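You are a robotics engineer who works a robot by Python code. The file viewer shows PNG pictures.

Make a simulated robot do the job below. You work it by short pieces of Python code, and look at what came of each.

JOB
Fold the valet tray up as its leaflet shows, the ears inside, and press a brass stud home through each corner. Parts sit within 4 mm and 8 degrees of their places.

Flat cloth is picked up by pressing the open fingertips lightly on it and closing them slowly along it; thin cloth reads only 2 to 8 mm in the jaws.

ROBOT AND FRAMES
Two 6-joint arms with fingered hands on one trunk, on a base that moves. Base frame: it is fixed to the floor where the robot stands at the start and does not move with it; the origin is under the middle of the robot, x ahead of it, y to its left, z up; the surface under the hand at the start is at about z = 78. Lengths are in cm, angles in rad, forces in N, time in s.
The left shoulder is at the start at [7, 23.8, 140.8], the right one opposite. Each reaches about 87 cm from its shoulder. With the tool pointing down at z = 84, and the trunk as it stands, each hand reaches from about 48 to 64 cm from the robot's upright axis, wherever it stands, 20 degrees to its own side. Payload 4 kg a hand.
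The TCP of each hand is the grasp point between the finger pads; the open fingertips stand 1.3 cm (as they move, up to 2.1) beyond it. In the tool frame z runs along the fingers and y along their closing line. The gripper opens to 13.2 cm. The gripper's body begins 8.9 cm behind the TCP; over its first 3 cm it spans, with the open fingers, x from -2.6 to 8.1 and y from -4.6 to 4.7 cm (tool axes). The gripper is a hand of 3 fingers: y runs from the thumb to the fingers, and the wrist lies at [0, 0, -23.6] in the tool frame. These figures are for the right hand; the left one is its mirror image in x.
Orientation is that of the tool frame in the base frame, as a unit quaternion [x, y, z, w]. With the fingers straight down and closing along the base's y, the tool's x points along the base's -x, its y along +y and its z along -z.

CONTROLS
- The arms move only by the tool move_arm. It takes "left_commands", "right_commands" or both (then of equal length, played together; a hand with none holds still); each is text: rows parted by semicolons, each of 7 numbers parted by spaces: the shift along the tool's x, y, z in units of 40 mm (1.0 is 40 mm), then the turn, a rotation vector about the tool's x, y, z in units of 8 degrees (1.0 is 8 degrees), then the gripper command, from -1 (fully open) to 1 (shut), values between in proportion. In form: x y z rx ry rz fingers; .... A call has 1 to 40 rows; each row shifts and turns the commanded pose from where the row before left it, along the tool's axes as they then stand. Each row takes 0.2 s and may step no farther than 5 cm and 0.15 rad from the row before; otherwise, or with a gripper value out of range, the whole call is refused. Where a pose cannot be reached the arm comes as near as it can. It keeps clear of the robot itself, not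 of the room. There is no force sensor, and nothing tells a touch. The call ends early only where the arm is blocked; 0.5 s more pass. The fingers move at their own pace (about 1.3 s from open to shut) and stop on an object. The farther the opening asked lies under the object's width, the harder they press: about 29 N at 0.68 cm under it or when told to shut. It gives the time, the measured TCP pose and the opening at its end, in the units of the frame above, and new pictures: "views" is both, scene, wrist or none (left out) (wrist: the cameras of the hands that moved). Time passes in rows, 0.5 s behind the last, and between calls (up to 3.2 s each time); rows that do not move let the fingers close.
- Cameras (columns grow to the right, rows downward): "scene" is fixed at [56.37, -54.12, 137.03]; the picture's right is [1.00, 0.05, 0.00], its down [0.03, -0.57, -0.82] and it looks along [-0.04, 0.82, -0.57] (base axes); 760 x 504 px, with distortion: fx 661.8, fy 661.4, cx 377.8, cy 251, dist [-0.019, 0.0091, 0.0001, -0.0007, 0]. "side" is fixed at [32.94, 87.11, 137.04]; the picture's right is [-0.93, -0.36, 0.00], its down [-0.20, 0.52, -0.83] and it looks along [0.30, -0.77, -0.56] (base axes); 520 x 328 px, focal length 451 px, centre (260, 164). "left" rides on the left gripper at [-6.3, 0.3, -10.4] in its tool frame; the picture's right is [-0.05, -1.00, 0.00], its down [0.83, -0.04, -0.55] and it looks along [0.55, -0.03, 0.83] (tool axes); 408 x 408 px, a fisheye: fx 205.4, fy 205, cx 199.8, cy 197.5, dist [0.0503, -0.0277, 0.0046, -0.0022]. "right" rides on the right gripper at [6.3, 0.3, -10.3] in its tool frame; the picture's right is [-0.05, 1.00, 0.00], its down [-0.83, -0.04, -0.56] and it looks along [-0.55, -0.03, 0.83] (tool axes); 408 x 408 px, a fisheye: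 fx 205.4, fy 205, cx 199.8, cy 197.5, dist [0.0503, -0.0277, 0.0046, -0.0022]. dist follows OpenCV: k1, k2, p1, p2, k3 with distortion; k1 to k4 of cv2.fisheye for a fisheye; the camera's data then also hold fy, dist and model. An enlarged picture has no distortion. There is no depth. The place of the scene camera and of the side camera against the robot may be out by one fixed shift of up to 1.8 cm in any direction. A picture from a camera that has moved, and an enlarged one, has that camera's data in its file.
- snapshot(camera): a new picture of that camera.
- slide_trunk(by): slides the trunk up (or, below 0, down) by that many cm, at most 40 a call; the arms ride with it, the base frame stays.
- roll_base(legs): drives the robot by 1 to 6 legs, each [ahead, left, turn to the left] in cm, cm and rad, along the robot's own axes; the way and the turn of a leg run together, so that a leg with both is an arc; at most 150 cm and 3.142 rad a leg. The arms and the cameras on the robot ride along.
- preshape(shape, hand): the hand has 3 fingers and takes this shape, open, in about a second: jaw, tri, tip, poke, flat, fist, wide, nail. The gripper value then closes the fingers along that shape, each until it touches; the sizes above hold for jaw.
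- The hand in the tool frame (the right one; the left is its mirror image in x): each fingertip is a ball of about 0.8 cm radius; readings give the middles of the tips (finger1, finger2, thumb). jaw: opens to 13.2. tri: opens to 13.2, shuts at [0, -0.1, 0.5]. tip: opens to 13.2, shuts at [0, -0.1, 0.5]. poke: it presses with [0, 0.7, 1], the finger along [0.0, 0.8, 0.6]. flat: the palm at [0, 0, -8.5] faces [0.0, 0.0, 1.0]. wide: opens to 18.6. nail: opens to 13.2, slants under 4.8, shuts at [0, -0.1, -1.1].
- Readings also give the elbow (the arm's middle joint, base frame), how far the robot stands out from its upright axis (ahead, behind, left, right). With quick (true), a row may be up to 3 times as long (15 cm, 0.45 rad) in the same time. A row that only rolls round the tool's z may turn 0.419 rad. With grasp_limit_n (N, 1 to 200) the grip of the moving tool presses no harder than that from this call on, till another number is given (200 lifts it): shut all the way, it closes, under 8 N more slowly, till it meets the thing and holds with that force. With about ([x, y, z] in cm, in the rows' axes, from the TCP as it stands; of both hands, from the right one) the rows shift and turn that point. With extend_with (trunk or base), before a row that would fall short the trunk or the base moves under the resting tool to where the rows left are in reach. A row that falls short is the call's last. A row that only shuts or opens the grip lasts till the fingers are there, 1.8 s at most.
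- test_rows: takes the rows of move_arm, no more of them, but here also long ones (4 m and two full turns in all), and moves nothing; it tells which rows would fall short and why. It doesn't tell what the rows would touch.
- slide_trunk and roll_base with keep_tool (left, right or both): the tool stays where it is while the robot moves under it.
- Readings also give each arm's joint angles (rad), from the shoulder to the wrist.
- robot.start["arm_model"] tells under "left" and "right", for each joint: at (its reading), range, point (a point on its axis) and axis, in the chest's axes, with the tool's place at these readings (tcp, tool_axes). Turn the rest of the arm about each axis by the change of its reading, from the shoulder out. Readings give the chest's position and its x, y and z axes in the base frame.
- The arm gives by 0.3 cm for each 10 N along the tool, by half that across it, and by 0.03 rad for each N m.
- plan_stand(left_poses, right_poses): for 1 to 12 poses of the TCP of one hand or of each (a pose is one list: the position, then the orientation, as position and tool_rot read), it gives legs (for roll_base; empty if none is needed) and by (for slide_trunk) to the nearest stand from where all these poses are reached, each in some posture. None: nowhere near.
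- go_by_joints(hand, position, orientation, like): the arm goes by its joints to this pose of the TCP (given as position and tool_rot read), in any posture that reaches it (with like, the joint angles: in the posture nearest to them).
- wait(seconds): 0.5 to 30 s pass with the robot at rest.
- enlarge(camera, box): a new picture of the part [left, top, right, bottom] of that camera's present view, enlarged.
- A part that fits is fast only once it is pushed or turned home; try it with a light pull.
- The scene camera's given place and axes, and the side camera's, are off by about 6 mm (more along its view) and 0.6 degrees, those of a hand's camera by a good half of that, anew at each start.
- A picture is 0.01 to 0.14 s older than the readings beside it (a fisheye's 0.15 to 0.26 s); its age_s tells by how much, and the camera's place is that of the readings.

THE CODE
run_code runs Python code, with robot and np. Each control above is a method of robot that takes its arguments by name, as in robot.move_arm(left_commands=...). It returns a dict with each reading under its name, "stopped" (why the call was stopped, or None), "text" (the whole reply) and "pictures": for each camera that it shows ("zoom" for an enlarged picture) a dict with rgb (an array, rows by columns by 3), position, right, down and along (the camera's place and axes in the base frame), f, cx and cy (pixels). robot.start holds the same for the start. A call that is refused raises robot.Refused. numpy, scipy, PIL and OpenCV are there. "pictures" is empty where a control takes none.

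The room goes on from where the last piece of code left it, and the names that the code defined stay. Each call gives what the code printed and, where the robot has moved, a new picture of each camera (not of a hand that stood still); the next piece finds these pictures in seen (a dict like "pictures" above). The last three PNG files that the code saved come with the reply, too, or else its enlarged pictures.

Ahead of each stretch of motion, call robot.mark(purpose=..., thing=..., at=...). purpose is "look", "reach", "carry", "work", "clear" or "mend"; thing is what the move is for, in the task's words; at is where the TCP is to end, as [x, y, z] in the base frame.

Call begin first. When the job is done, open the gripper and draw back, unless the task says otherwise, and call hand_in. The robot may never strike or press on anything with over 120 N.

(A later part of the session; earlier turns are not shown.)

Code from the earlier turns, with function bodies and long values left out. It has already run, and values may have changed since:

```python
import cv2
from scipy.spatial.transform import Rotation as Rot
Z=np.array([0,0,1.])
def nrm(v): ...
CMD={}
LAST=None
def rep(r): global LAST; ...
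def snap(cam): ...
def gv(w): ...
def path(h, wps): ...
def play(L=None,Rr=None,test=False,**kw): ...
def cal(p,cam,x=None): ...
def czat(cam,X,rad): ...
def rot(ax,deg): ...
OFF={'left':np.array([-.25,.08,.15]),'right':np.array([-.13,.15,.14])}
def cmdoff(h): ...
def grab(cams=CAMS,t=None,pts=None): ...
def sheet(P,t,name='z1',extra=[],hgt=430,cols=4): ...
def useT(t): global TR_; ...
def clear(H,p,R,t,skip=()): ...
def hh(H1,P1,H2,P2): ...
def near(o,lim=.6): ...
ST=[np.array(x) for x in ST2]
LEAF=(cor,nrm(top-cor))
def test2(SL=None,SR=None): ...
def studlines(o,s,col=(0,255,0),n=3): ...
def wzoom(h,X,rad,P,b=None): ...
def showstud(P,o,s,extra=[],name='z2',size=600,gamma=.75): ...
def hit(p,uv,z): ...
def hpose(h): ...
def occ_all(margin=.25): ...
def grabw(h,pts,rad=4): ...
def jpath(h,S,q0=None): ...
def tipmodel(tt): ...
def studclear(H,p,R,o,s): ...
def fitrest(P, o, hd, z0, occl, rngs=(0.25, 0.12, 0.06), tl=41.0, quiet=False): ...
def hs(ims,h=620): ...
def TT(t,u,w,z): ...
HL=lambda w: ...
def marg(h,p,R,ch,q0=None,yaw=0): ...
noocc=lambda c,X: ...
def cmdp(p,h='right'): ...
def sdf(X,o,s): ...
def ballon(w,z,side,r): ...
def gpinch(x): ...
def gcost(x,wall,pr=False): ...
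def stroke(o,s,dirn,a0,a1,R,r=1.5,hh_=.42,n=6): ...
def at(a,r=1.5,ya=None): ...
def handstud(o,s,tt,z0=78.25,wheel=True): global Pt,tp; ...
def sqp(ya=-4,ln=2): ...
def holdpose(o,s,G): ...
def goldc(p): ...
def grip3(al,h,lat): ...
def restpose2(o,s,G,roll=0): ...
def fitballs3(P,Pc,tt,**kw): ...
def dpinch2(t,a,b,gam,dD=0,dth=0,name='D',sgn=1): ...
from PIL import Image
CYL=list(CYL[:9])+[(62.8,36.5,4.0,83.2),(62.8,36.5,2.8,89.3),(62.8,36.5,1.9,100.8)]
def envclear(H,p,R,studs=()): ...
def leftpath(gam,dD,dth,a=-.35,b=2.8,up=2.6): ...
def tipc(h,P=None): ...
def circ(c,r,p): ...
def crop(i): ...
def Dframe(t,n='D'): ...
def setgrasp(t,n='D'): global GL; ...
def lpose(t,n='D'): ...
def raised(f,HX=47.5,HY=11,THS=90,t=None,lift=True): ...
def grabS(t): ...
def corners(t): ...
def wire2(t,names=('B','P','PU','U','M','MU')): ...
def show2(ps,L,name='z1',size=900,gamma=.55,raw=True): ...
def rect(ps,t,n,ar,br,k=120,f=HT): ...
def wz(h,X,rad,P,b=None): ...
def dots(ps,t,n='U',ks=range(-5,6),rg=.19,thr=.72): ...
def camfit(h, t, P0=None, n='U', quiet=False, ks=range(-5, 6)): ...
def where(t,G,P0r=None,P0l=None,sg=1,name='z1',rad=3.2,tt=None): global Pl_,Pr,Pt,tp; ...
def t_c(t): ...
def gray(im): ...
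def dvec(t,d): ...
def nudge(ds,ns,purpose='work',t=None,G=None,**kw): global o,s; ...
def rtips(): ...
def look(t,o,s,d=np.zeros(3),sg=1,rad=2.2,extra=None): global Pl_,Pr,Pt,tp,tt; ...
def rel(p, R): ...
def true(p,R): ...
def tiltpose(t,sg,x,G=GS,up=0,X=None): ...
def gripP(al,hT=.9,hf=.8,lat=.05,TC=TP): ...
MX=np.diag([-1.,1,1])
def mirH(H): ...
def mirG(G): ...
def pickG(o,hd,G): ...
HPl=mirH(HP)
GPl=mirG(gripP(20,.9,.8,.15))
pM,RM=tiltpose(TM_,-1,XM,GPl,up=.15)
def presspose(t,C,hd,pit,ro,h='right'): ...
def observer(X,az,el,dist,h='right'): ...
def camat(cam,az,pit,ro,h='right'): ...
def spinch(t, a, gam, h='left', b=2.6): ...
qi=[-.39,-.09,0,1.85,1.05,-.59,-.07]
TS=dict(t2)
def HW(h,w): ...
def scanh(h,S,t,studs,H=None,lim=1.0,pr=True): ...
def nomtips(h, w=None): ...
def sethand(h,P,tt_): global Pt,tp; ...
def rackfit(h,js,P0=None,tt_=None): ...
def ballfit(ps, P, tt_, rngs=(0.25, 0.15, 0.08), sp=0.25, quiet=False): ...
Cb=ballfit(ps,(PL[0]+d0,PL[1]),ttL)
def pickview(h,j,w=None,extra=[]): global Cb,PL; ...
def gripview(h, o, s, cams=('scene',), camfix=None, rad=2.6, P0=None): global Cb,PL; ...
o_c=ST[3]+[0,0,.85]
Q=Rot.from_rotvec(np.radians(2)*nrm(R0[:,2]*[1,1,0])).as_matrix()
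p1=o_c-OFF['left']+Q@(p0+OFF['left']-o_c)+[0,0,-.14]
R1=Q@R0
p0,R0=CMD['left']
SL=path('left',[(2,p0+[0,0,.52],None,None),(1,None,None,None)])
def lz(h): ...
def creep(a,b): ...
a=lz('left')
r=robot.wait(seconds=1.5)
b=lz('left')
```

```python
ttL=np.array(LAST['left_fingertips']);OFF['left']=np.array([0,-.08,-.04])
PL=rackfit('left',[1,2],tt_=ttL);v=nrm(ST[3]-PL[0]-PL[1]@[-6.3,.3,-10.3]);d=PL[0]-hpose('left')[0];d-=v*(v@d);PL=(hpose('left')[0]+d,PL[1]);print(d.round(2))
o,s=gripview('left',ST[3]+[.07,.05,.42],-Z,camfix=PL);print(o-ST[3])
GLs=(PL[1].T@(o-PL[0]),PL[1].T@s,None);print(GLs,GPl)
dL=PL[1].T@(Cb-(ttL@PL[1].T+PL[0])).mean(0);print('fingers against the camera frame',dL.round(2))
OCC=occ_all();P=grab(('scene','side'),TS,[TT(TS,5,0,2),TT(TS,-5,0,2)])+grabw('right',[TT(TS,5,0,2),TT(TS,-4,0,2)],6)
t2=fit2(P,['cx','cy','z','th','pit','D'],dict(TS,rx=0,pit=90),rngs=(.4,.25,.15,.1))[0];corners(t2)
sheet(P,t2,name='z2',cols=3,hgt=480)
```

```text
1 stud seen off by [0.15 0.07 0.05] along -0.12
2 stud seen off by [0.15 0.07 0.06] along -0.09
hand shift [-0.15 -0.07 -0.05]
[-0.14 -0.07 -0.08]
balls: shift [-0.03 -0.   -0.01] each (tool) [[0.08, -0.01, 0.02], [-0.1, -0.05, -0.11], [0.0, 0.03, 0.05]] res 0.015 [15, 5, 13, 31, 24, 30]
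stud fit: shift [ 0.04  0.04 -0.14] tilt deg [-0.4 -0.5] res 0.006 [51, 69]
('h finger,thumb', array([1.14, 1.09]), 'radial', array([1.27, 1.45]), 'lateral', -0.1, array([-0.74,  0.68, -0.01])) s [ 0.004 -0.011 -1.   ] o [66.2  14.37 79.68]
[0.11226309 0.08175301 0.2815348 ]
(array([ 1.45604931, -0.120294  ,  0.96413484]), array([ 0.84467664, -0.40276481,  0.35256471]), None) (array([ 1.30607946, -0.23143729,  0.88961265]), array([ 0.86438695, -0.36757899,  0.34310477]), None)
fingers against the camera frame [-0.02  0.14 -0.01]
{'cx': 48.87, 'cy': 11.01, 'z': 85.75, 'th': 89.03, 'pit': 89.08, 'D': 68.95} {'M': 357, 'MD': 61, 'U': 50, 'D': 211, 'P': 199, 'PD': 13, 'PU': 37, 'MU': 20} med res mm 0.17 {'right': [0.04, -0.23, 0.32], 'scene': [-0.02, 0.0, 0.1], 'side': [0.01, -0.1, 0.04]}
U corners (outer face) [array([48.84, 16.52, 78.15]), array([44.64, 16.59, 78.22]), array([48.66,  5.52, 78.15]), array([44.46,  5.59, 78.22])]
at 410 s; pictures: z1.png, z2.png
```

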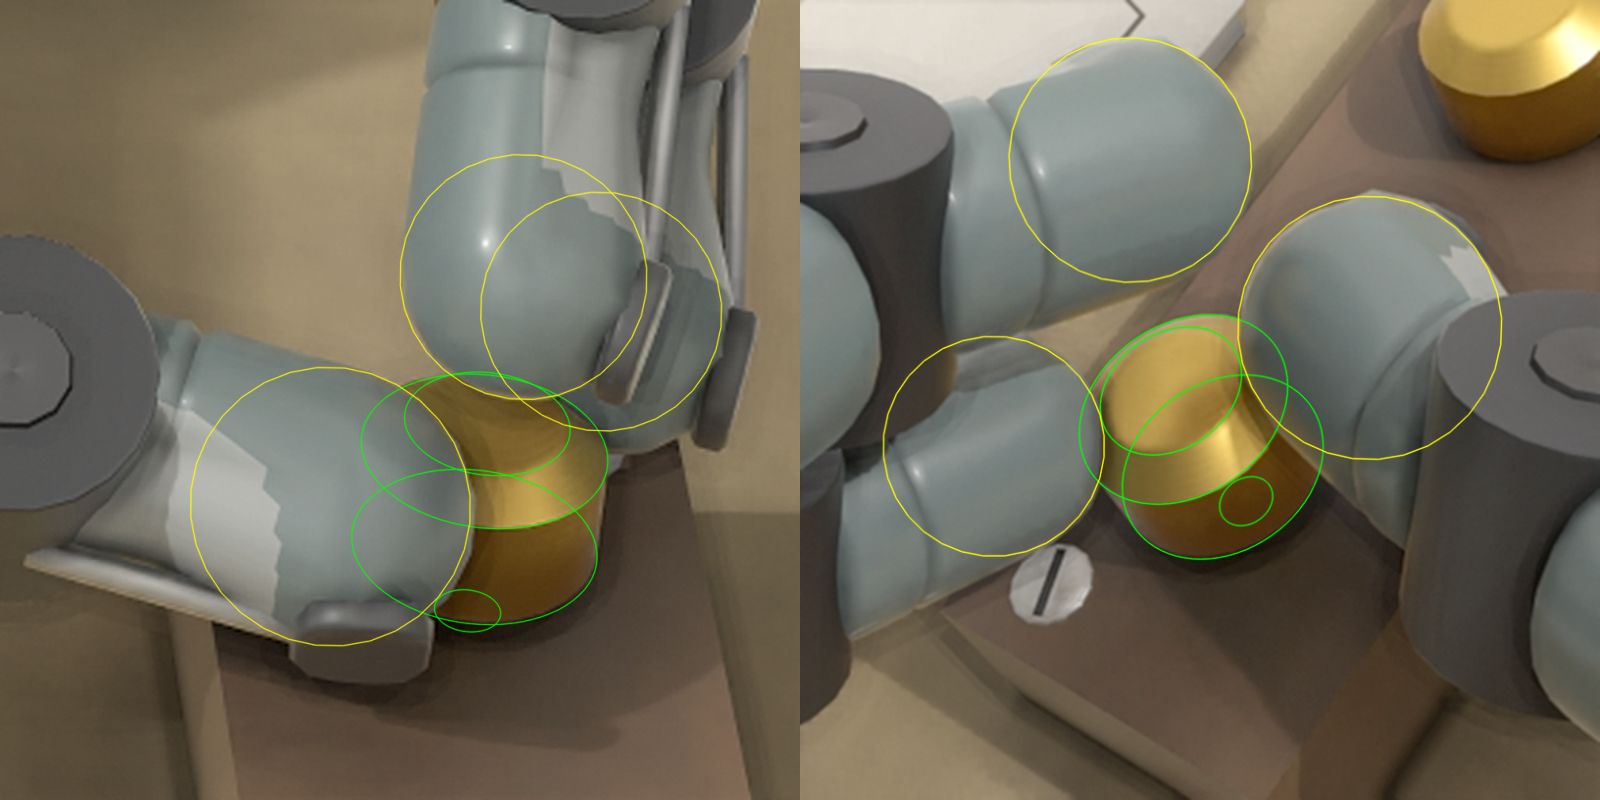

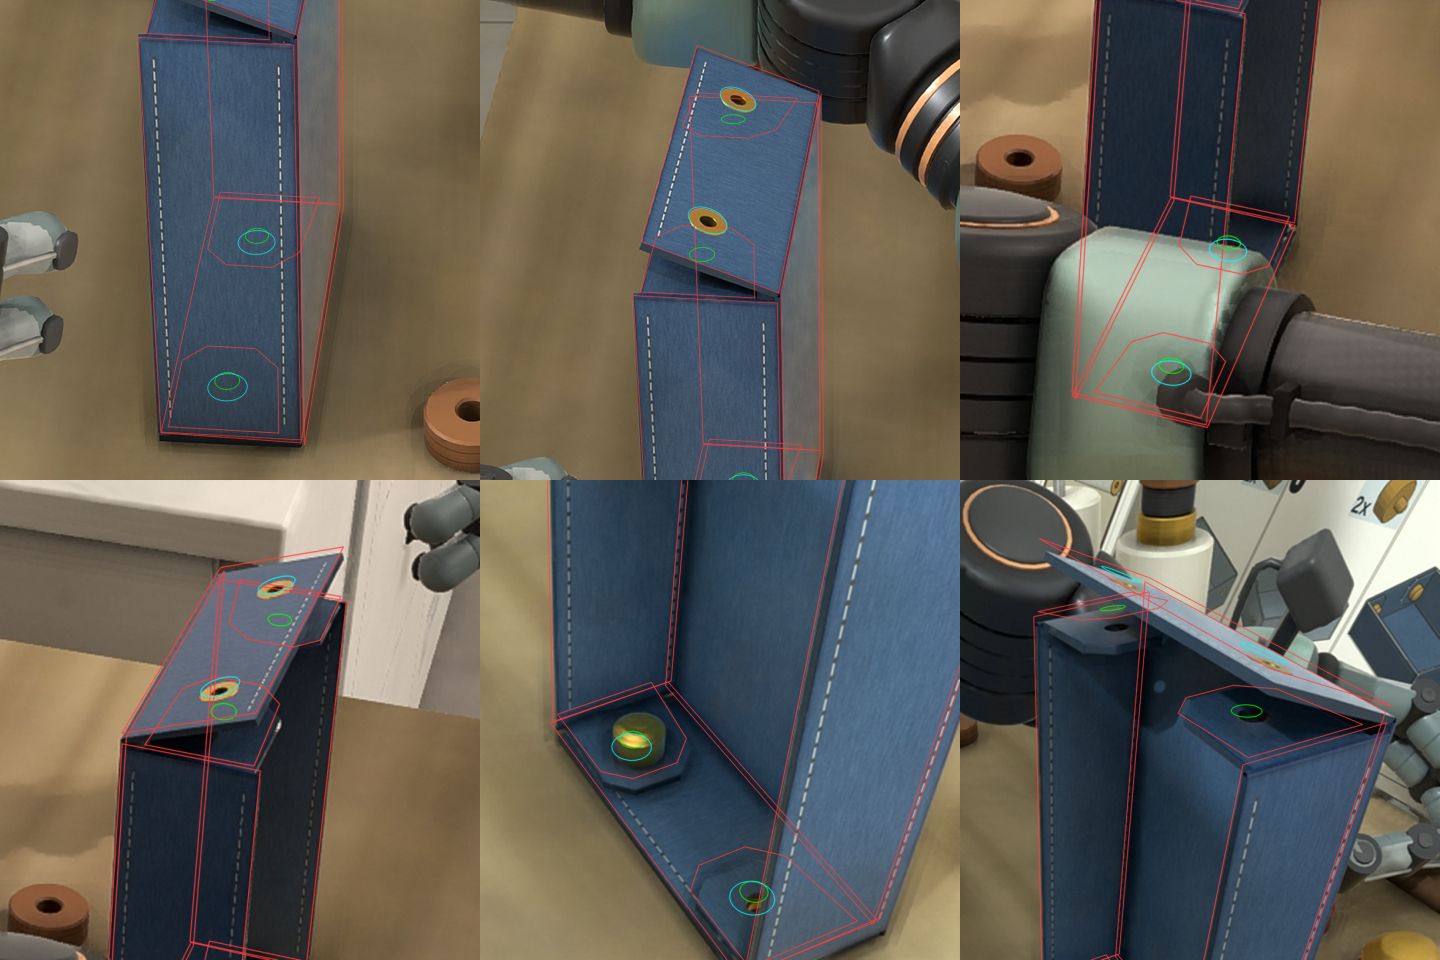

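```python
TS=dict(t2,U=t2['pit'],PU=89.5,MU=89.5,PD=91,rx=0,z=85.65);useT(TS)
HLs=mirH(tipmodel((ttL+dL)@MX))
for x in[(38,2,0),(41,2,0),(41,4,0),(44,2,0)]:
    p,R=tiltpose(TS,-1,x,GLs,up=.15);print(x,near(clear(HLs,p,R,TS),.7))
pM,RM=tiltpose(TS,-1,(41,2,0),GLs,up=.15);hd=nrm(RM[:,2]*[1,1,0]);pso=pM-1.0*hd+[0,0,1.1]
OFF['left']=np.array([-.14,-.15,-.12])
c=lambda p:cmdp(p,'left');p0=CMD['left'][0]
SL=path('left',[(2,p0+[0,0,1.2],None,None),(3,c([61,19.3,84.3]),None,None),(4,c([50,23.6,85]),None,None),(4,c([41.5,21.,84]),RM,None),(3,c(pM+[-5.6,6.,2.2]),RM,None),(3,c(pM+[-3.3,1.65,1.6]),RM,None),(3,c(pso),RM,None),(2,None,None,None)])
pO2=hpose('right')[0]+[-4.2,1.6,0];RO2=rot(Z,4)@CMD['right'][1]
SR=path('right',[(8,cmdp(pO2),RO2,None)])
w,m=scanh('left',SL,TS,[1,2],H=HLs,lim=1.2);mr=min(m_ for m_,q in jpath('right',SR));print(mr,hh(HLs,(pso,RM),HW('right',13.2),(pO2,RO2)))
print(max(np.linalg.norm(np.diff([p for p,R,g in SL],axis=0),axis=1)))
```

```text
(38, 2, 0) {'B': (0.62, 'f-1mid'), 'M': (-0.02, 'Tnail'), 'MU': (0.42, 'Tnail')}
(41, 2, 0) {'B': (0.46, 'f-1mid'), 'M': (0.02, 'Tnail'), 'MU': (0.41, 'Tball')}
(41, 4, 0) {'B': (0.47, 'f-1mid'), 'M': (0.06, 'Tnail'), 'MU': (0.4, 'f-1ball'), 'U': (0.68, 'f-1ball')}
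(44, 2, 0) {'B': (0.32, 'f-1mid'), 'M': (0.07, 'Tnail'), 'MU': (0.41, 'Tball')}
0 {'rack': (1.11, 'Tnail')}
19 {'P': (1.15, 'f-1prox')}
20 {'P': (1.03, 'f-1prox'), 'M': (0.92, 'Tnail')}
21 {'P': (0.91, 'f-1prox'), 'M': (0.69, 'Tnail')}
22 {'P': (0.91, 'f-1prox'), 'M': (0.69, 'Tnail')}
23 {'P': (0.91, 'f-1prox'), 'M': (0.69, 'Tnail')}
least clearance 0.69 margin 0.08
0.08 (10.12, 'cam', 'f+1ball')
3.236586302977345
at 410 s; pictures: none, as the robot has not moved
```

```python
pM,RM=tiltpose(TS,-1,(42.5,3,0),GLs,up=.15);hd=nrm(RM[:,2]*[1,1,0]);pso=pM-1.0*hd+[0,0,1.1]
SL=path('left',[(2,p0+[0,0,1.2],None,None),(3,c([61,19.3,84.3]),None,None),(4,c([50,23.6,85]),None,None),(4,c([41.5,21.,84]),RM,None),(3,c(pM+[-5.6,6.,2.2]),RM,None),(3,c(pM+[-3.4,1.6,1.6]),RM,None),(3,c(pso),RM,None),(2,None,None,None)])
w,m=scanh('left',SL,TS,[1,2],H=HLs,lim=.8)
if w>.55 and m>0 and test2(SL,SR):
    robot.mark(purpose='carry',thing='second brass stud',at=[float(v) for v in pso])
    play(SL,SR);print(cmdoff('left'),cmdoff('right'))
    X=TT(TS,7,-2.5,2.5);show2([wzoom('left',X,4,hpose('left')),wzoom('right',X,4,hpose('right'))],wire2(TS)+studlines(hpose('left')[0]+RM@GLs[0],RM@GLs[1],n=4))
```

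```text
21 {'P': (0.72, 'f-1prox'), 'M': (0.76, 'Tnail')}
22 {'P': (0.72, 'f-1prox'), 'M': (0.76, 'Tnail')}
23 {'P': (0.72, 'f-1prox'), 'M': (0.76, 'Tnail')}
least clearance 0.72 margin 0.1
t 414.8 stopped None base [-7.54, 6.85, -0.133] chest [-7.18, 7.07, 124.82]
left [45.05  8.21 81.68] err [ 0.09 -0.31  0.12] rot [ 0.2  0.4 -0. ] w 0.01 [[-1.21, 0.4, 0.52], [1.23, 0.44, 0.36], [-0.13, -0.55, 0.29]] [-0.243, -0.079, 0.0, 1.794, 1.0, -0.714, -0.03]
right [32.06  1.48 91.53] err [ 0.61 -0.53  0.33] rot [0.3 0.4 0.4] w 13.19 [[1.17, 7.48, 0.52], [-1.2, 7.39, 0.53], [0.03, -7.61, 0.5]] [-0.194, -0.094, 0.0, 2.075, 1.089, -1.517, 0.358]
(array([ 0.04, -0.1 , -0.01]), array([ 0.05, -0.21,  0.12])) (array([ 0.62, -0.63,  0.31]), array([-0.01,  0.12, -0.  ]))
at 415 s; pictures: scene, right, left, side, z1.png
```

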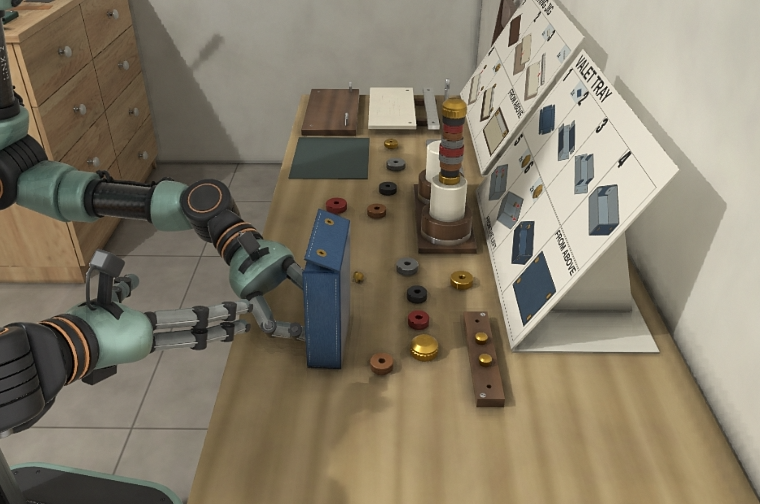

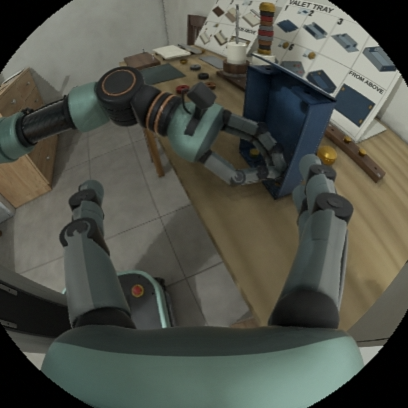

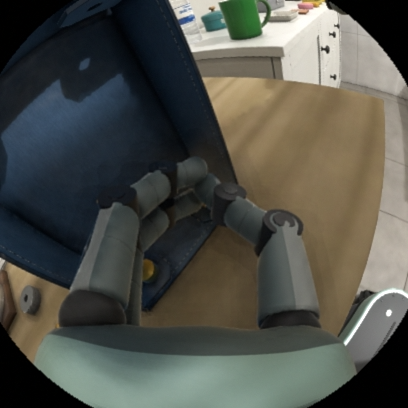

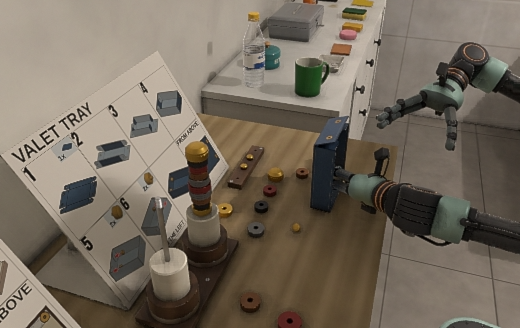

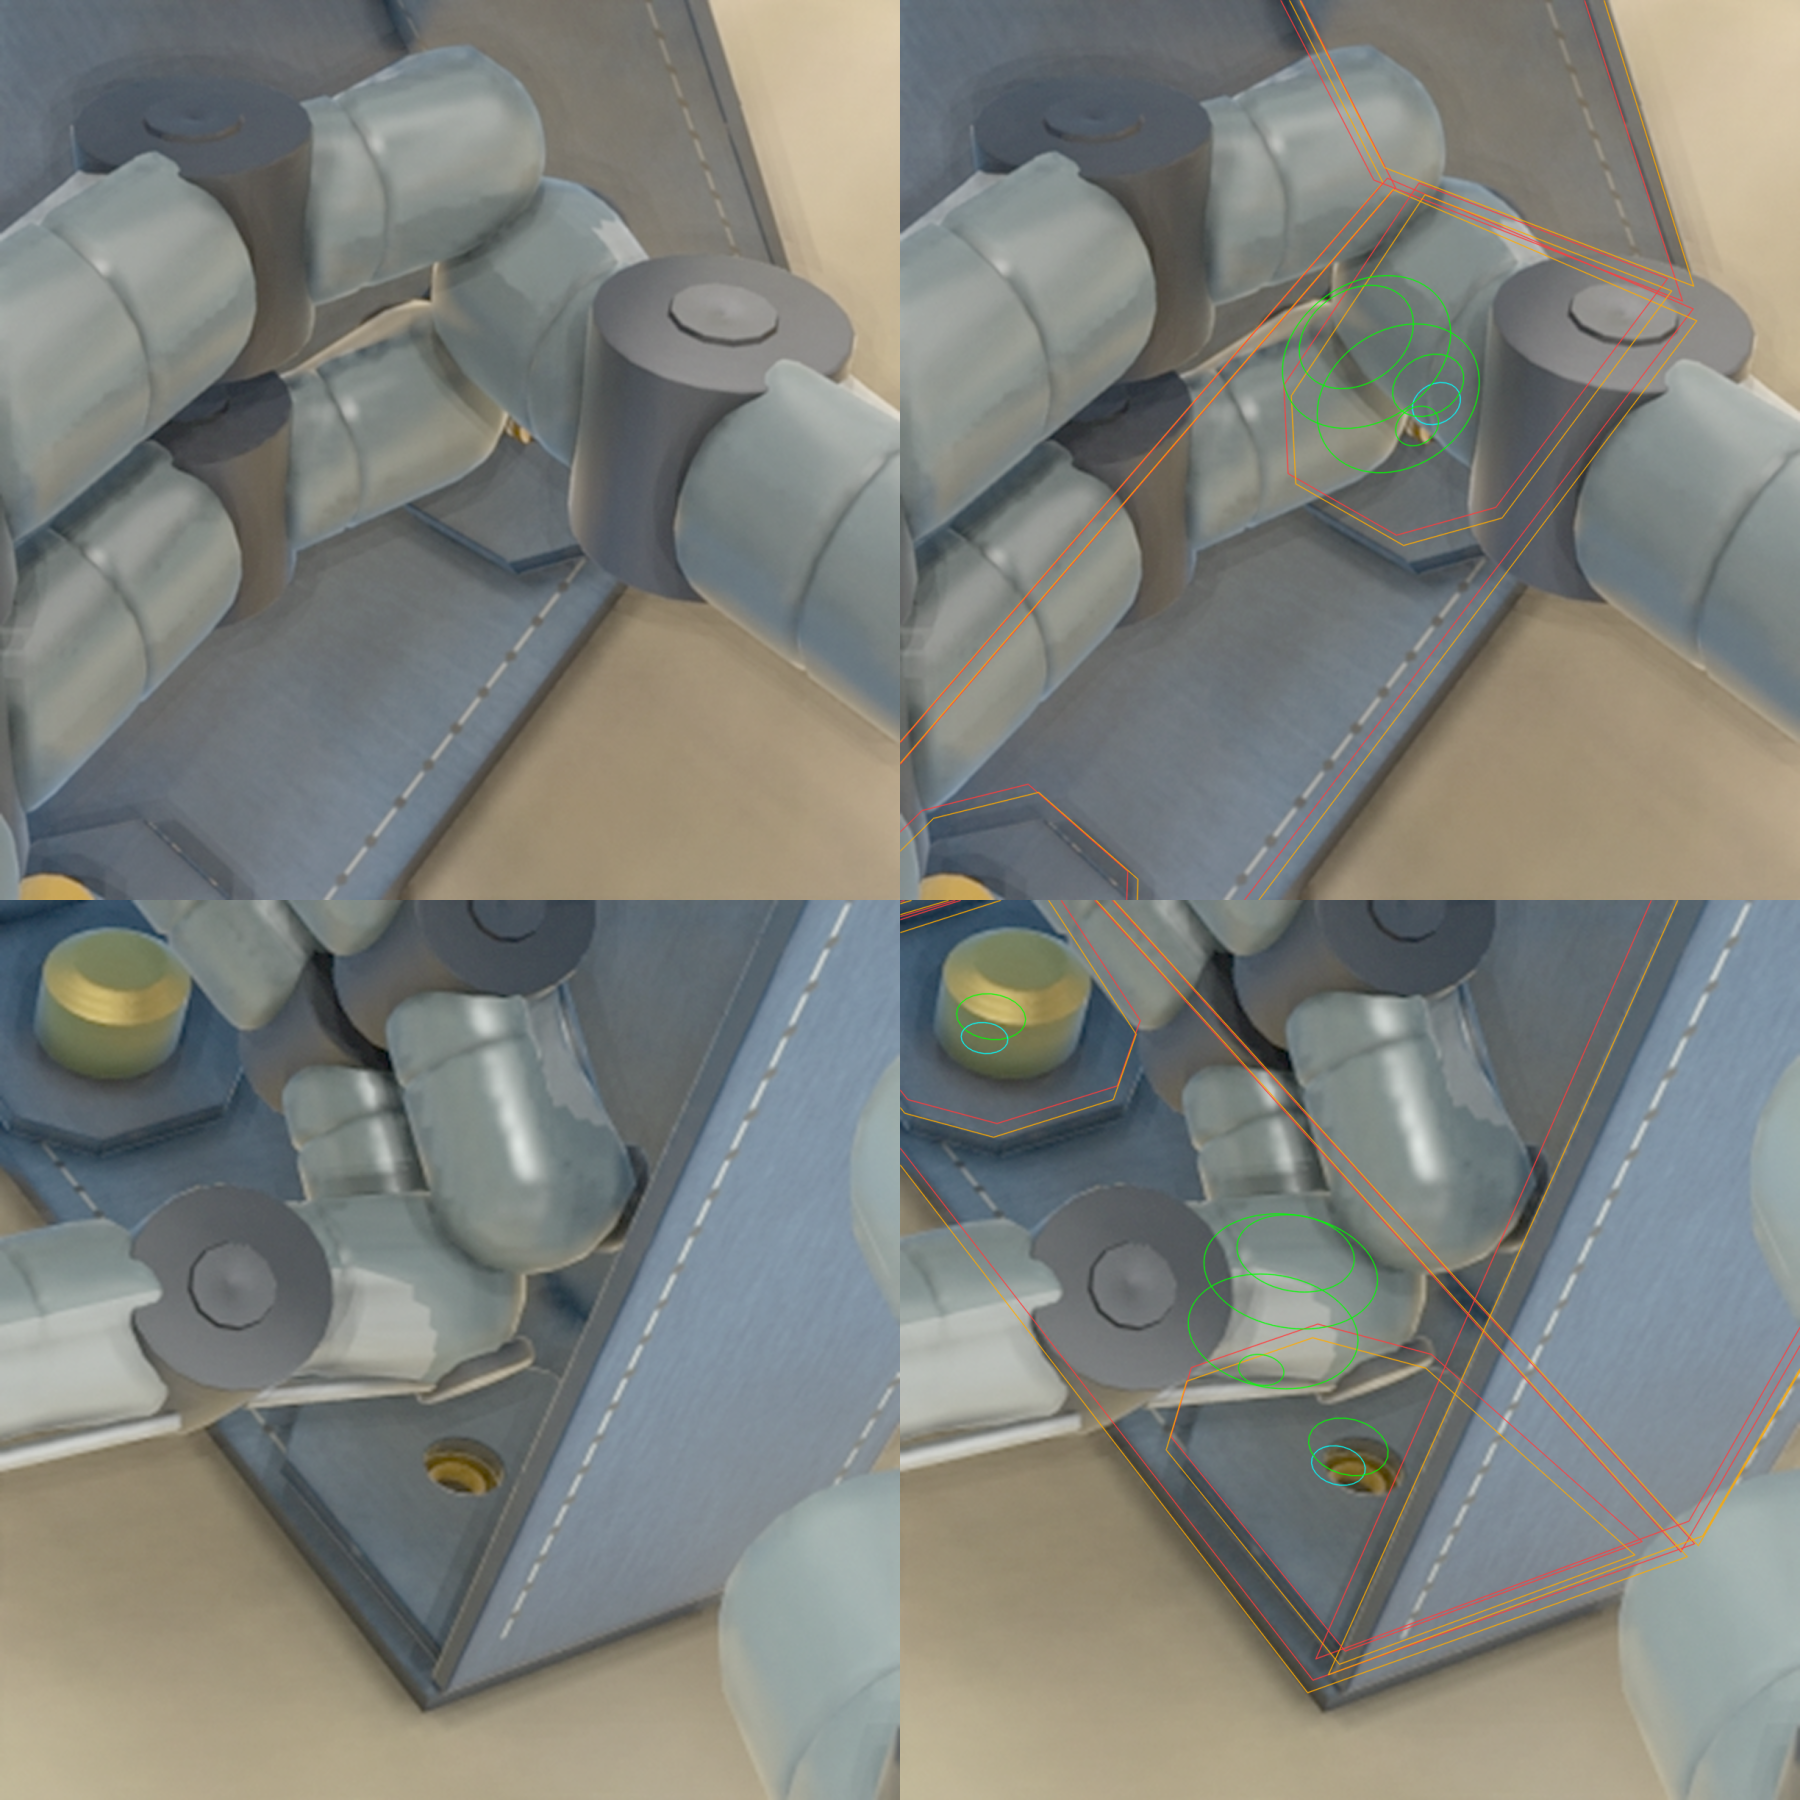

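```python
ps=cal(snap('scene'),'scene');X=hit(ps,(358,277),78.7);print(X)
ps=[czat('scene',X,2.2),czat('side',X,2.2)]
Image.fromarray(hs([p['rgb'] for p in ps],550)).save('z1.png');print([hit(p,goldc(p),78.75) for p in ps])
```

```text
[49.33520229 24.21385293 78.7       ]
[array([49.39850381, 24.23278875, 78.75      ]), array([49.36644658, 24.23121564, 78.75      ])]
at 415 s; pictures: z1.png
```

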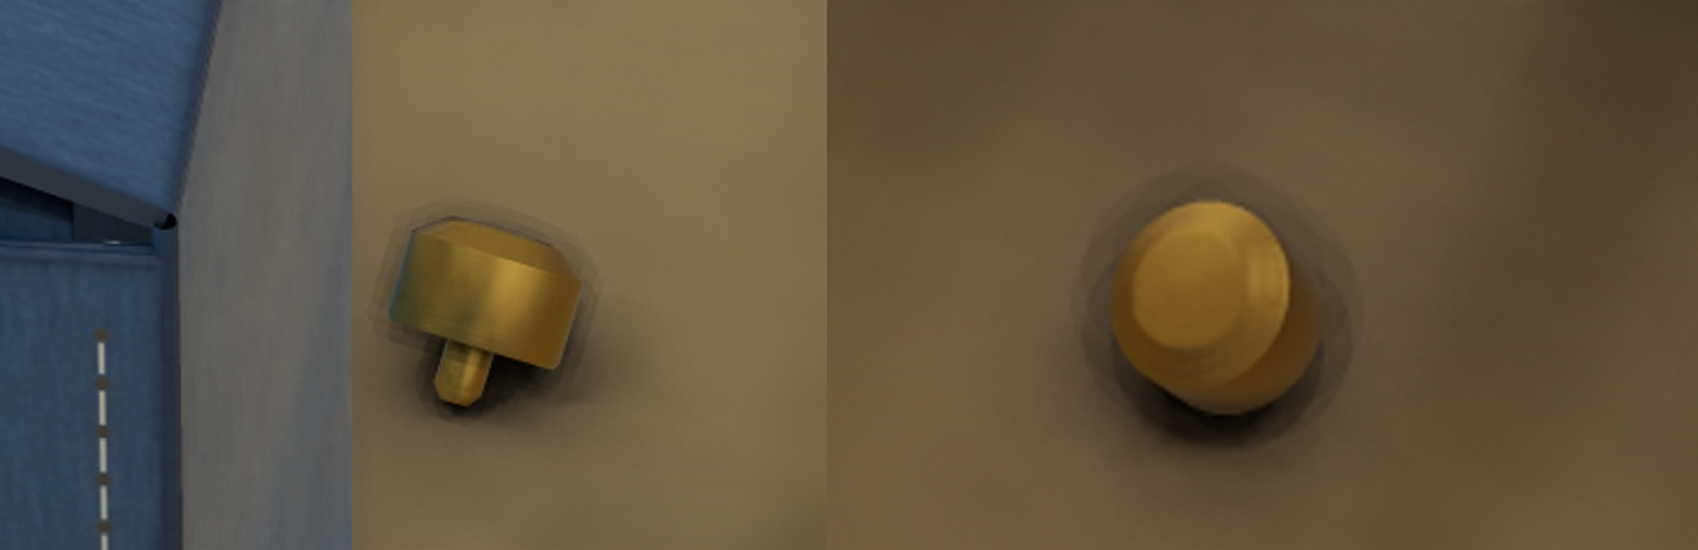

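```python
oF,sF,res=min([fitrest(ps,np.array([49.3,23.95,78.5]),hd_,78.05,noocc,quiet=True) for hd_ in(235,245,255,265)],key=lambda f:f[2]);print(oF.round(2),np.degrees(np.arctan2(sF[1],sF[0])),res)
showstud(ps,oF,sF,name='z2',size=500)
CYL=CYL[:12];CYLF=[(49.4,24.2,1.2,79.7)]
def envclear(H,p,R,studs=()):
    X=H[0]@R.T+p;o={}
    def put(n,d): d=d-H[1];k=np.argmin(d);o[n]=min(o.get(n,(9,'')),(round(float(d[k]),2),str(H[2][k])))
    for i,(x,y,r,zt) in enumerate(CYL+CYLF): put('cap' if i<2 else 'fallen' if i>11 else 'tower' if i>=9 else 'wash',np.hypot(np.maximum(np.hypot(X[:,0]-x,X[:,1]-y)-r,0),np.maximum(X[:,2]-zt,0)))
    for j in studs: put('stud%d'%j,np.hypot(np.maximum(np.hypot(*(X[:,:2]-ST[j][:2]).T)-.8,0),np.maximum(X[:,2]-80.35,0)))
    a=nrm(ST[3]-ST[0]);b=np.cross(a,Z);Y=X-(ST[0]+ST[3])/2;put('rack',np.sqrt(np.maximum(abs(Y@a)-8.1,0)**2+np.maximum(abs(Y@b)-1.55,0)**2+np.maximum(X[:,2]-79.41,0)**2))
    c,u_=LEAF;w_=nrm(a-u_*(a@u_));n_=np.cross(u_,w_);n_*=-np.sign(n_[0]);Y=X-c;put('leaf',np.hypot(np.maximum(Y@n_,0),np.maximum(-(Y@w_),0)))
    put('table',np.where(X[:,0]>34.1-.046*X[:,1]-H[1],X[:,2]-78.05,9));return o
def sub(H,names): k=np.array([any(n in t_ for n in names) for t_ in H[2]]);return H[0][k],H[1][k],H[2][k]
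for al in(17,19,21):
    G=mirG(gripP(al,.8,.7,.12))
    for hd_ in(-56,-60,-64,-68):
        p,R=pickG(ST[2],hd_,G);e=envclear(HPl,p,R,[1]);e.pop('rack');print(al,hd_,near(e,2.2),near(clear(HPl,p,R,TS),3),'nails',envclear(sub(HPl,['nail']),p,R)['rack'],'rest',envclear(sub(HPl,['mid','prox']),p,R)['rack'],round(marg('left',p,R,LAST['chest position'],qi,-.133)[0],2))
```

```text
[49.25 24.01 78.53] -109.68999355326747 0.016420263913227314
17 -56 {'cap': (0.56, 'Tprox'), 'wash': (0.79, 'Tprox'), 'stud1': (1.87, 'Tnail'), 'leaf': (2.05, 'f-1mid'), 'table': (1.25, 'Tmid')} {'table': (1.25, 'Tmid')} nails (-0.03, 'Tnail') rest (0.89, 'Tmid') 0.25
17 -60 {'cap': (0.86, 'Tmid'), 'wash': (0.71, 'Tprox'), 'tower': (1.7, 'wrist'), 'stud1': (2.02, 'Tnail'), 'leaf': (1.9, 'f-1mid'), 'table': (1.25, 'Tmid')} {'table': (1.25, 'Tmid')} nails (-0.03, 'Tnail') rest (0.86, 'Tmid') -0.11
17 -64 {'cap': (1.18, 'Tmid'), 'wash': (0.65, 'Tprox'), 'tower': (0.12, 'wrist'), 'stud1': (2.17, 'Tnail'), 'leaf': (1.77, 'f-1mid'), 'table': (1.25, 'Tmid')} {'table': (1.25, 'Tmid')} nails (-0.03, 'Tnail') rest (0.82, 'Tmid') -0.19
17 -68 {'cap': (1.49, 'Tmid'), 'wash': (0.62, 'Tprox'), 'tower': (-1.41, 'wrist'), 'leaf': (1.64, 'f-1mid'), 'table': (1.25, 'Tmid')} {'table': (1.25, 'Tmid')} nails (-0.03, 'Tnail') rest (0.77, 'Tmid') -0.28
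19 -56 {'cap': (0.68, 'Tprox'), 'wash': (0.99, 'Tprox'), 'stud1': (1.87, 'Tnail'), 'leaf': (2.06, 'f-1mid'), 'table': (1.29, 'Tball')} {'table': (1.29, 'Tball')} nails (-0.05, 'Tnail') rest (0.92, 'Tmid') 0.31
19 -60 {'cap': (0.95, 'Tmid'), 'wash': (0.91, 'Tprox'), 'tower': (1.74, 'wrist'), 'stud1': (2.02, 'Tnail'), 'leaf': (1.91, 'f-1mid'), 'table': (1.29, 'Tball')} {'table': (1.29, 'Tball')} nails (-0.05, 'Tnail') rest (0.89, 'Tmid') 0.09
19 -64 {'cap': (1.25, 'Tmid'), 'wash': (0.81, 'Tprox'), 'tower': (0.19, 'wrist'), 'stud1': (2.17, 'Tnail'), 'leaf': (1.77, 'f-1mid'), 'table': (1.29, 'Tball')} {'table': (1.29, 'Tball')} nails (-0.05, 'Tnail') rest (0.85, 'Tmid') -0.17
19 -68 {'cap': (1.54, 'Tmid'), 'wash': (0.78, 'Tprox'), 'tower': (-1.31, 'wrist'), 'leaf': (1.64, 'f-1mid'), 'table': (1.29, 'Tball')} {'table': (1.29, 'Tball')} nails (-0.05, 'Tnail') rest (0.8, 'Tmid') -0.25
21 -56 {'cap': (0.76, 'Tprox'), 'wash': (1.2, 'Tprox'), 'stud1': (1.87, 'Tnail'), 'leaf': (2.06, 'f-1mid'), 'table': (1.28, 'Tnail')} {'table': (1.28, 'Tnail')} nails (-0.07, 'Tnail') rest (0.94, 'Tmid') 0.34
21 -60 {'cap': (1.05, 'Tmid'), 'wash': (1.08, 'Tprox'), 'tower': (1.8, 'wrist'), 'stud1': (2.02, 'Tnail'), 'leaf': (1.91, 'f-1mid'), 'table': (1.28, 'Tnail')} {'table': (1.28, 'Tnail')} nails (-0.07, 'Tnail') rest (0.92, 'Tmid') 0.17
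21 -64 {'cap': (1.33, 'Tmid'), 'wash': (0.98, 'Tprox'), 'tower': (0.28, 'wrist'), 'stud1': (2.18, 'Tnail'), 'leaf': (1.78, 'f-1mid'), 'table': (1.28, 'Tnail')} {'table': (1.28, 'Tnail')} nails (-0.07, 'Tnail') rest (0.88, 'Tmid') -0.15
21 -68 {'cap': (1.61, 'Tmid'), 'wash': (0.95, 'Tprox'), 'tower': (-1.18, 'wrist'), 'leaf': (1.65, 'f-1mid'), 'table': (1.28, 'Tnail')} {'table': (1.28, 'Tnail')} nails (-0.05, 'Tnail') rest (0.83, 'Tmid') -0.23
at 415 s; pictures: z2.png
```

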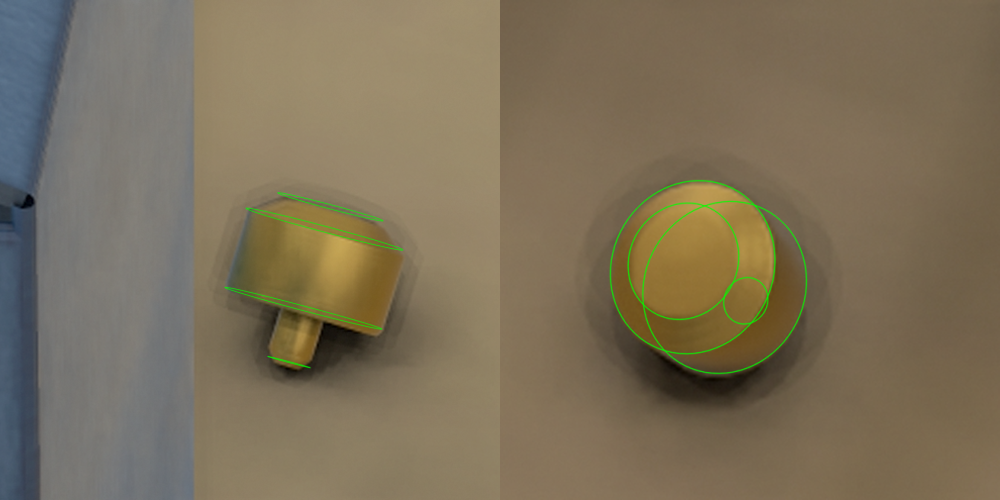

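```python
TP2=np.array([[1.2,.5,.42],[-1.2,1.42,.55],[0,-1.26,.39]]);GPl=mirG(gripP(19.5,.86,.78,.13,TP2))
pK,RK=pickG(ST[2],-57,GPl);OFF['left']=np.array([0,-.08,-.06]);c=lambda p:cmdp(p,'left');p0=CMD['left'][0]
SL=path('left',[(2,p0+[-2.4,.9,.5],None,None),(3,c(pM+[-5.6,6.5,2.6]),None,gv(.9)),(3,c([42,21.3,84.5]),None,gv(1.9)),(4,c([52,22.8,85.3]),RK,None),(4,c([62.5,14.8,84.3]),RK,None),(3,c(pK+[0,0,1.55]),RK,None),(2,None,None,None)])
w,m=scanh('left',SL,TS,[1,2],lim=1.0);print(max(np.linalg.norm(np.diff([p for p,R,g in SL],axis=0),axis=1)))
if w>.55 and m>0 and test2(SL):
    robot.mark(purpose='mend',thing='another brass stud from the rack',at=[float(v) for v in pK])
    play(SL,None);print(cmdoff('left'));sh=pickview('left',2);print(sh)
```

```text
18 {'stud2': (0.92, 'Tball')}
19 {'stud2': (0.92, 'Tball')}
20 {'stud2': (0.92, 'Tball')}
least clearance 0.92 margin 0.1
3.804368290483233
t 419.1 stopped None base [-7.54, 6.85, -0.133] chest [-7.1, 7.04, 124.77]
left [65.77 10.28 82.48] err [ 0.02 -0.23 -0.01] rot [0.  0.6 0.1] w 1.73 [[-1.16, 1.69, 0.54], [1.25, 1.72, 0.56], [-0.08, -1.91, 0.41]] [0.588, 0.108, 0.0, 0.773, 1.384, -0.913, -0.401]
right [32.06  1.52 91.53] err [ 0.61 -0.49  0.33] rot [0.3 0.4 0.4] w 13.19 [[1.17, 7.48, 0.52], [-1.2, 7.39, 0.53], [0.03, -7.61, 0.5]] [-0.197, -0.094, 0.0, 2.079, 1.089, -1.517, 0.358]
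(array([ 0.04, -0.14, -0.07]), array([-0.02, -0.09,  0.06]))
camera shift [-0.16 -0.1  -0.05]
balls: shift [-0.01 -0.14 -0.01] each (tool) [[0.07, -0.02, 0.05], [-0.04, 0.04, -0.02], [-0.01, -0.03, -0.02]] res 0.015 [9, 18, 14, 22, 31, 30]
('h finger,thumb', array([2.49, 2.2 ]), 'radial', array([1.58, 2.14]), 'lateral', -0.05, array([-0.5 ,  0.87,  0.  ]))
[-0.02309203 -0.13318109  0.02626237]
at 419 s; pictures: scene, left, side, z1.png
```

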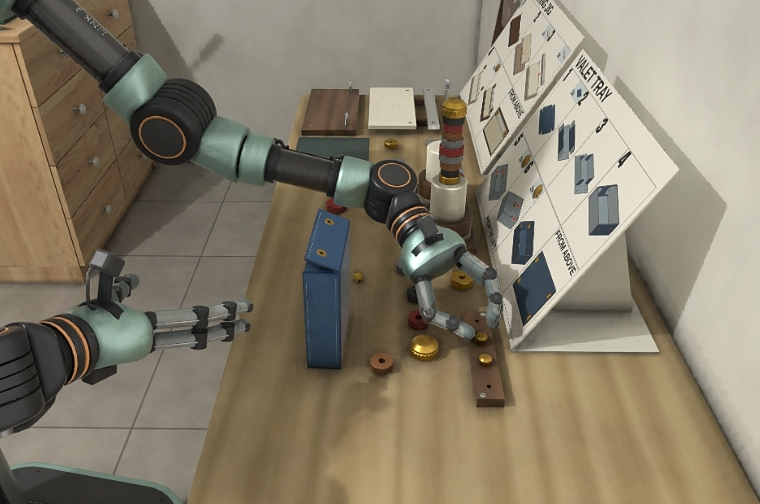

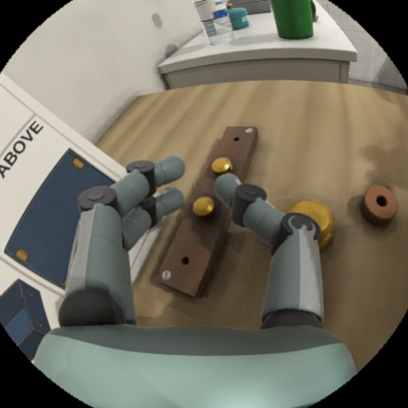

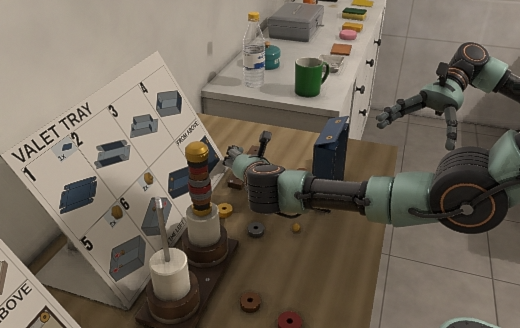

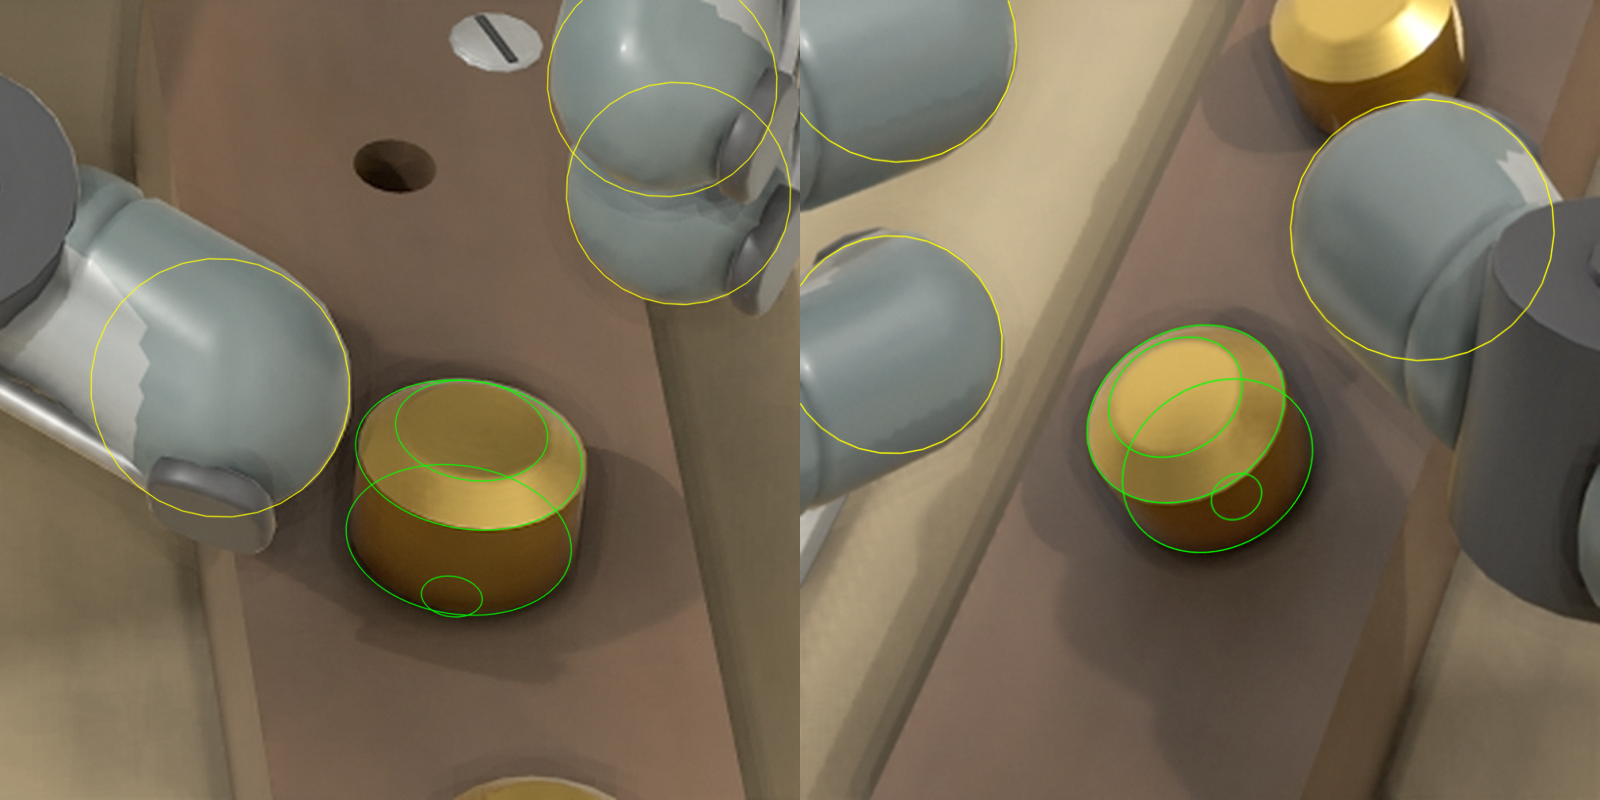

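```python
OFF['left']=OFF['left']+sh
p0,R0=CMD['left'];d1=np.array([.87,.5,0])*.27+np.array([-.5,.87,0])*.08
SL=path('left',[(2,p0+d1+[0,0,-.6],None,gv(1.75)),(2,p0+d1+[0,0,-1.27],None,gv(1.5)),(1,None,None,None)])
SL+=[(p0+d1+[0,0,-z_],R0,gv(.2)) for z_ in(1.4,1.52,1.6,1.75,1.9,1.9,1.9)]
print([studclear(HW('left',(1-g)*6.6),p+OFF['left'],R,ST[2],-Z)[0] for p,R,g in SL[:5]],near(envclear(HPl,SL[-1][0]+OFF['left']+[0,0,.25],R0,[1]),1))
if test2(SL):
    robot.mark(purpose='mend',thing='another brass stud from the rack',at=[float(v) for v in pK])
    play(SL,None,grasp_limit_n=4);r_=np.array(LAST['left_fingertips']);print('pair',np.linalg.norm(r_[1]-r_[2]))
    a1=lz('left');Image.fromarray(np.hstack([b,a1])).save('z2.png')
    o,s=gripview('left',ST[2],-Z,camfix=(hpose('left')[0]+[-.14,0,.15],hpose('left')[1]),P0=(hpose('left')[0]+[0,0,.22],hpose('left')[1]));print(o-ST[2])
```

```text
[0.77, 0.48, 0.24, 0.12, 0.12] {'cap': (0.81, 'Tprox'), 'wash': (0.96, 'Tprox'), 'rack': (-0.11, 'Tball')}
t 421.6 stopped None base [-7.55, 6.85, -0.133] chest [-7.31, 6.97, 124.88]
left [65.85 10.6  80.87] err [-0.09 -0.12  0.28] rot [-0.2  0.4 -0.1] w 0.54 [[-1.21, 0.54, 0.32], [1.19, 1.37, 0.57], [0.0, -1.18, 0.35]] [0.644, 0.11, 0.0, 0.616, 1.464, -0.904, -0.531]
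right [31.94  1.42 91.67] err [ 0.49 -0.59  0.47] rot [0.3 0.4 0.4] w 13.19 [[1.17, 7.48, 0.52], [-1.2, 7.39, 0.53], [0.03, -7.61, 0.5]] [-0.194, -0.094, 0.0, 2.075, 1.091, -1.517, 0.356]
pair 2.8225874654295477
balls: shift [-0.06  0.04  0.05] each (tool) [[0.03, -0.01, -0.01], [-0.01, -0.01, -0.03], [-0.02, 0.02, 0.04]] res 0.013 [19, 11, 15, 30, 25, 30]
stud fit: shift [ 0.11  0.05 -0.  ] tilt deg [ 0.5 -0.6] res 0.009 [64, 63]
('h finger,thumb', array([0.75, 0.85]), 'radial', array([1.39, 1.42]), 'lateral', -0.18, array([-0.51,  0.86,  0.  ])) s [-0.012 -0.006 -1.   ] o [66.38 10.34 79.41]
[ 0.10299784  0.04642451 -0.00182819]
at 422 s; pictures: scene, left, side, z2.png, z1.png
```

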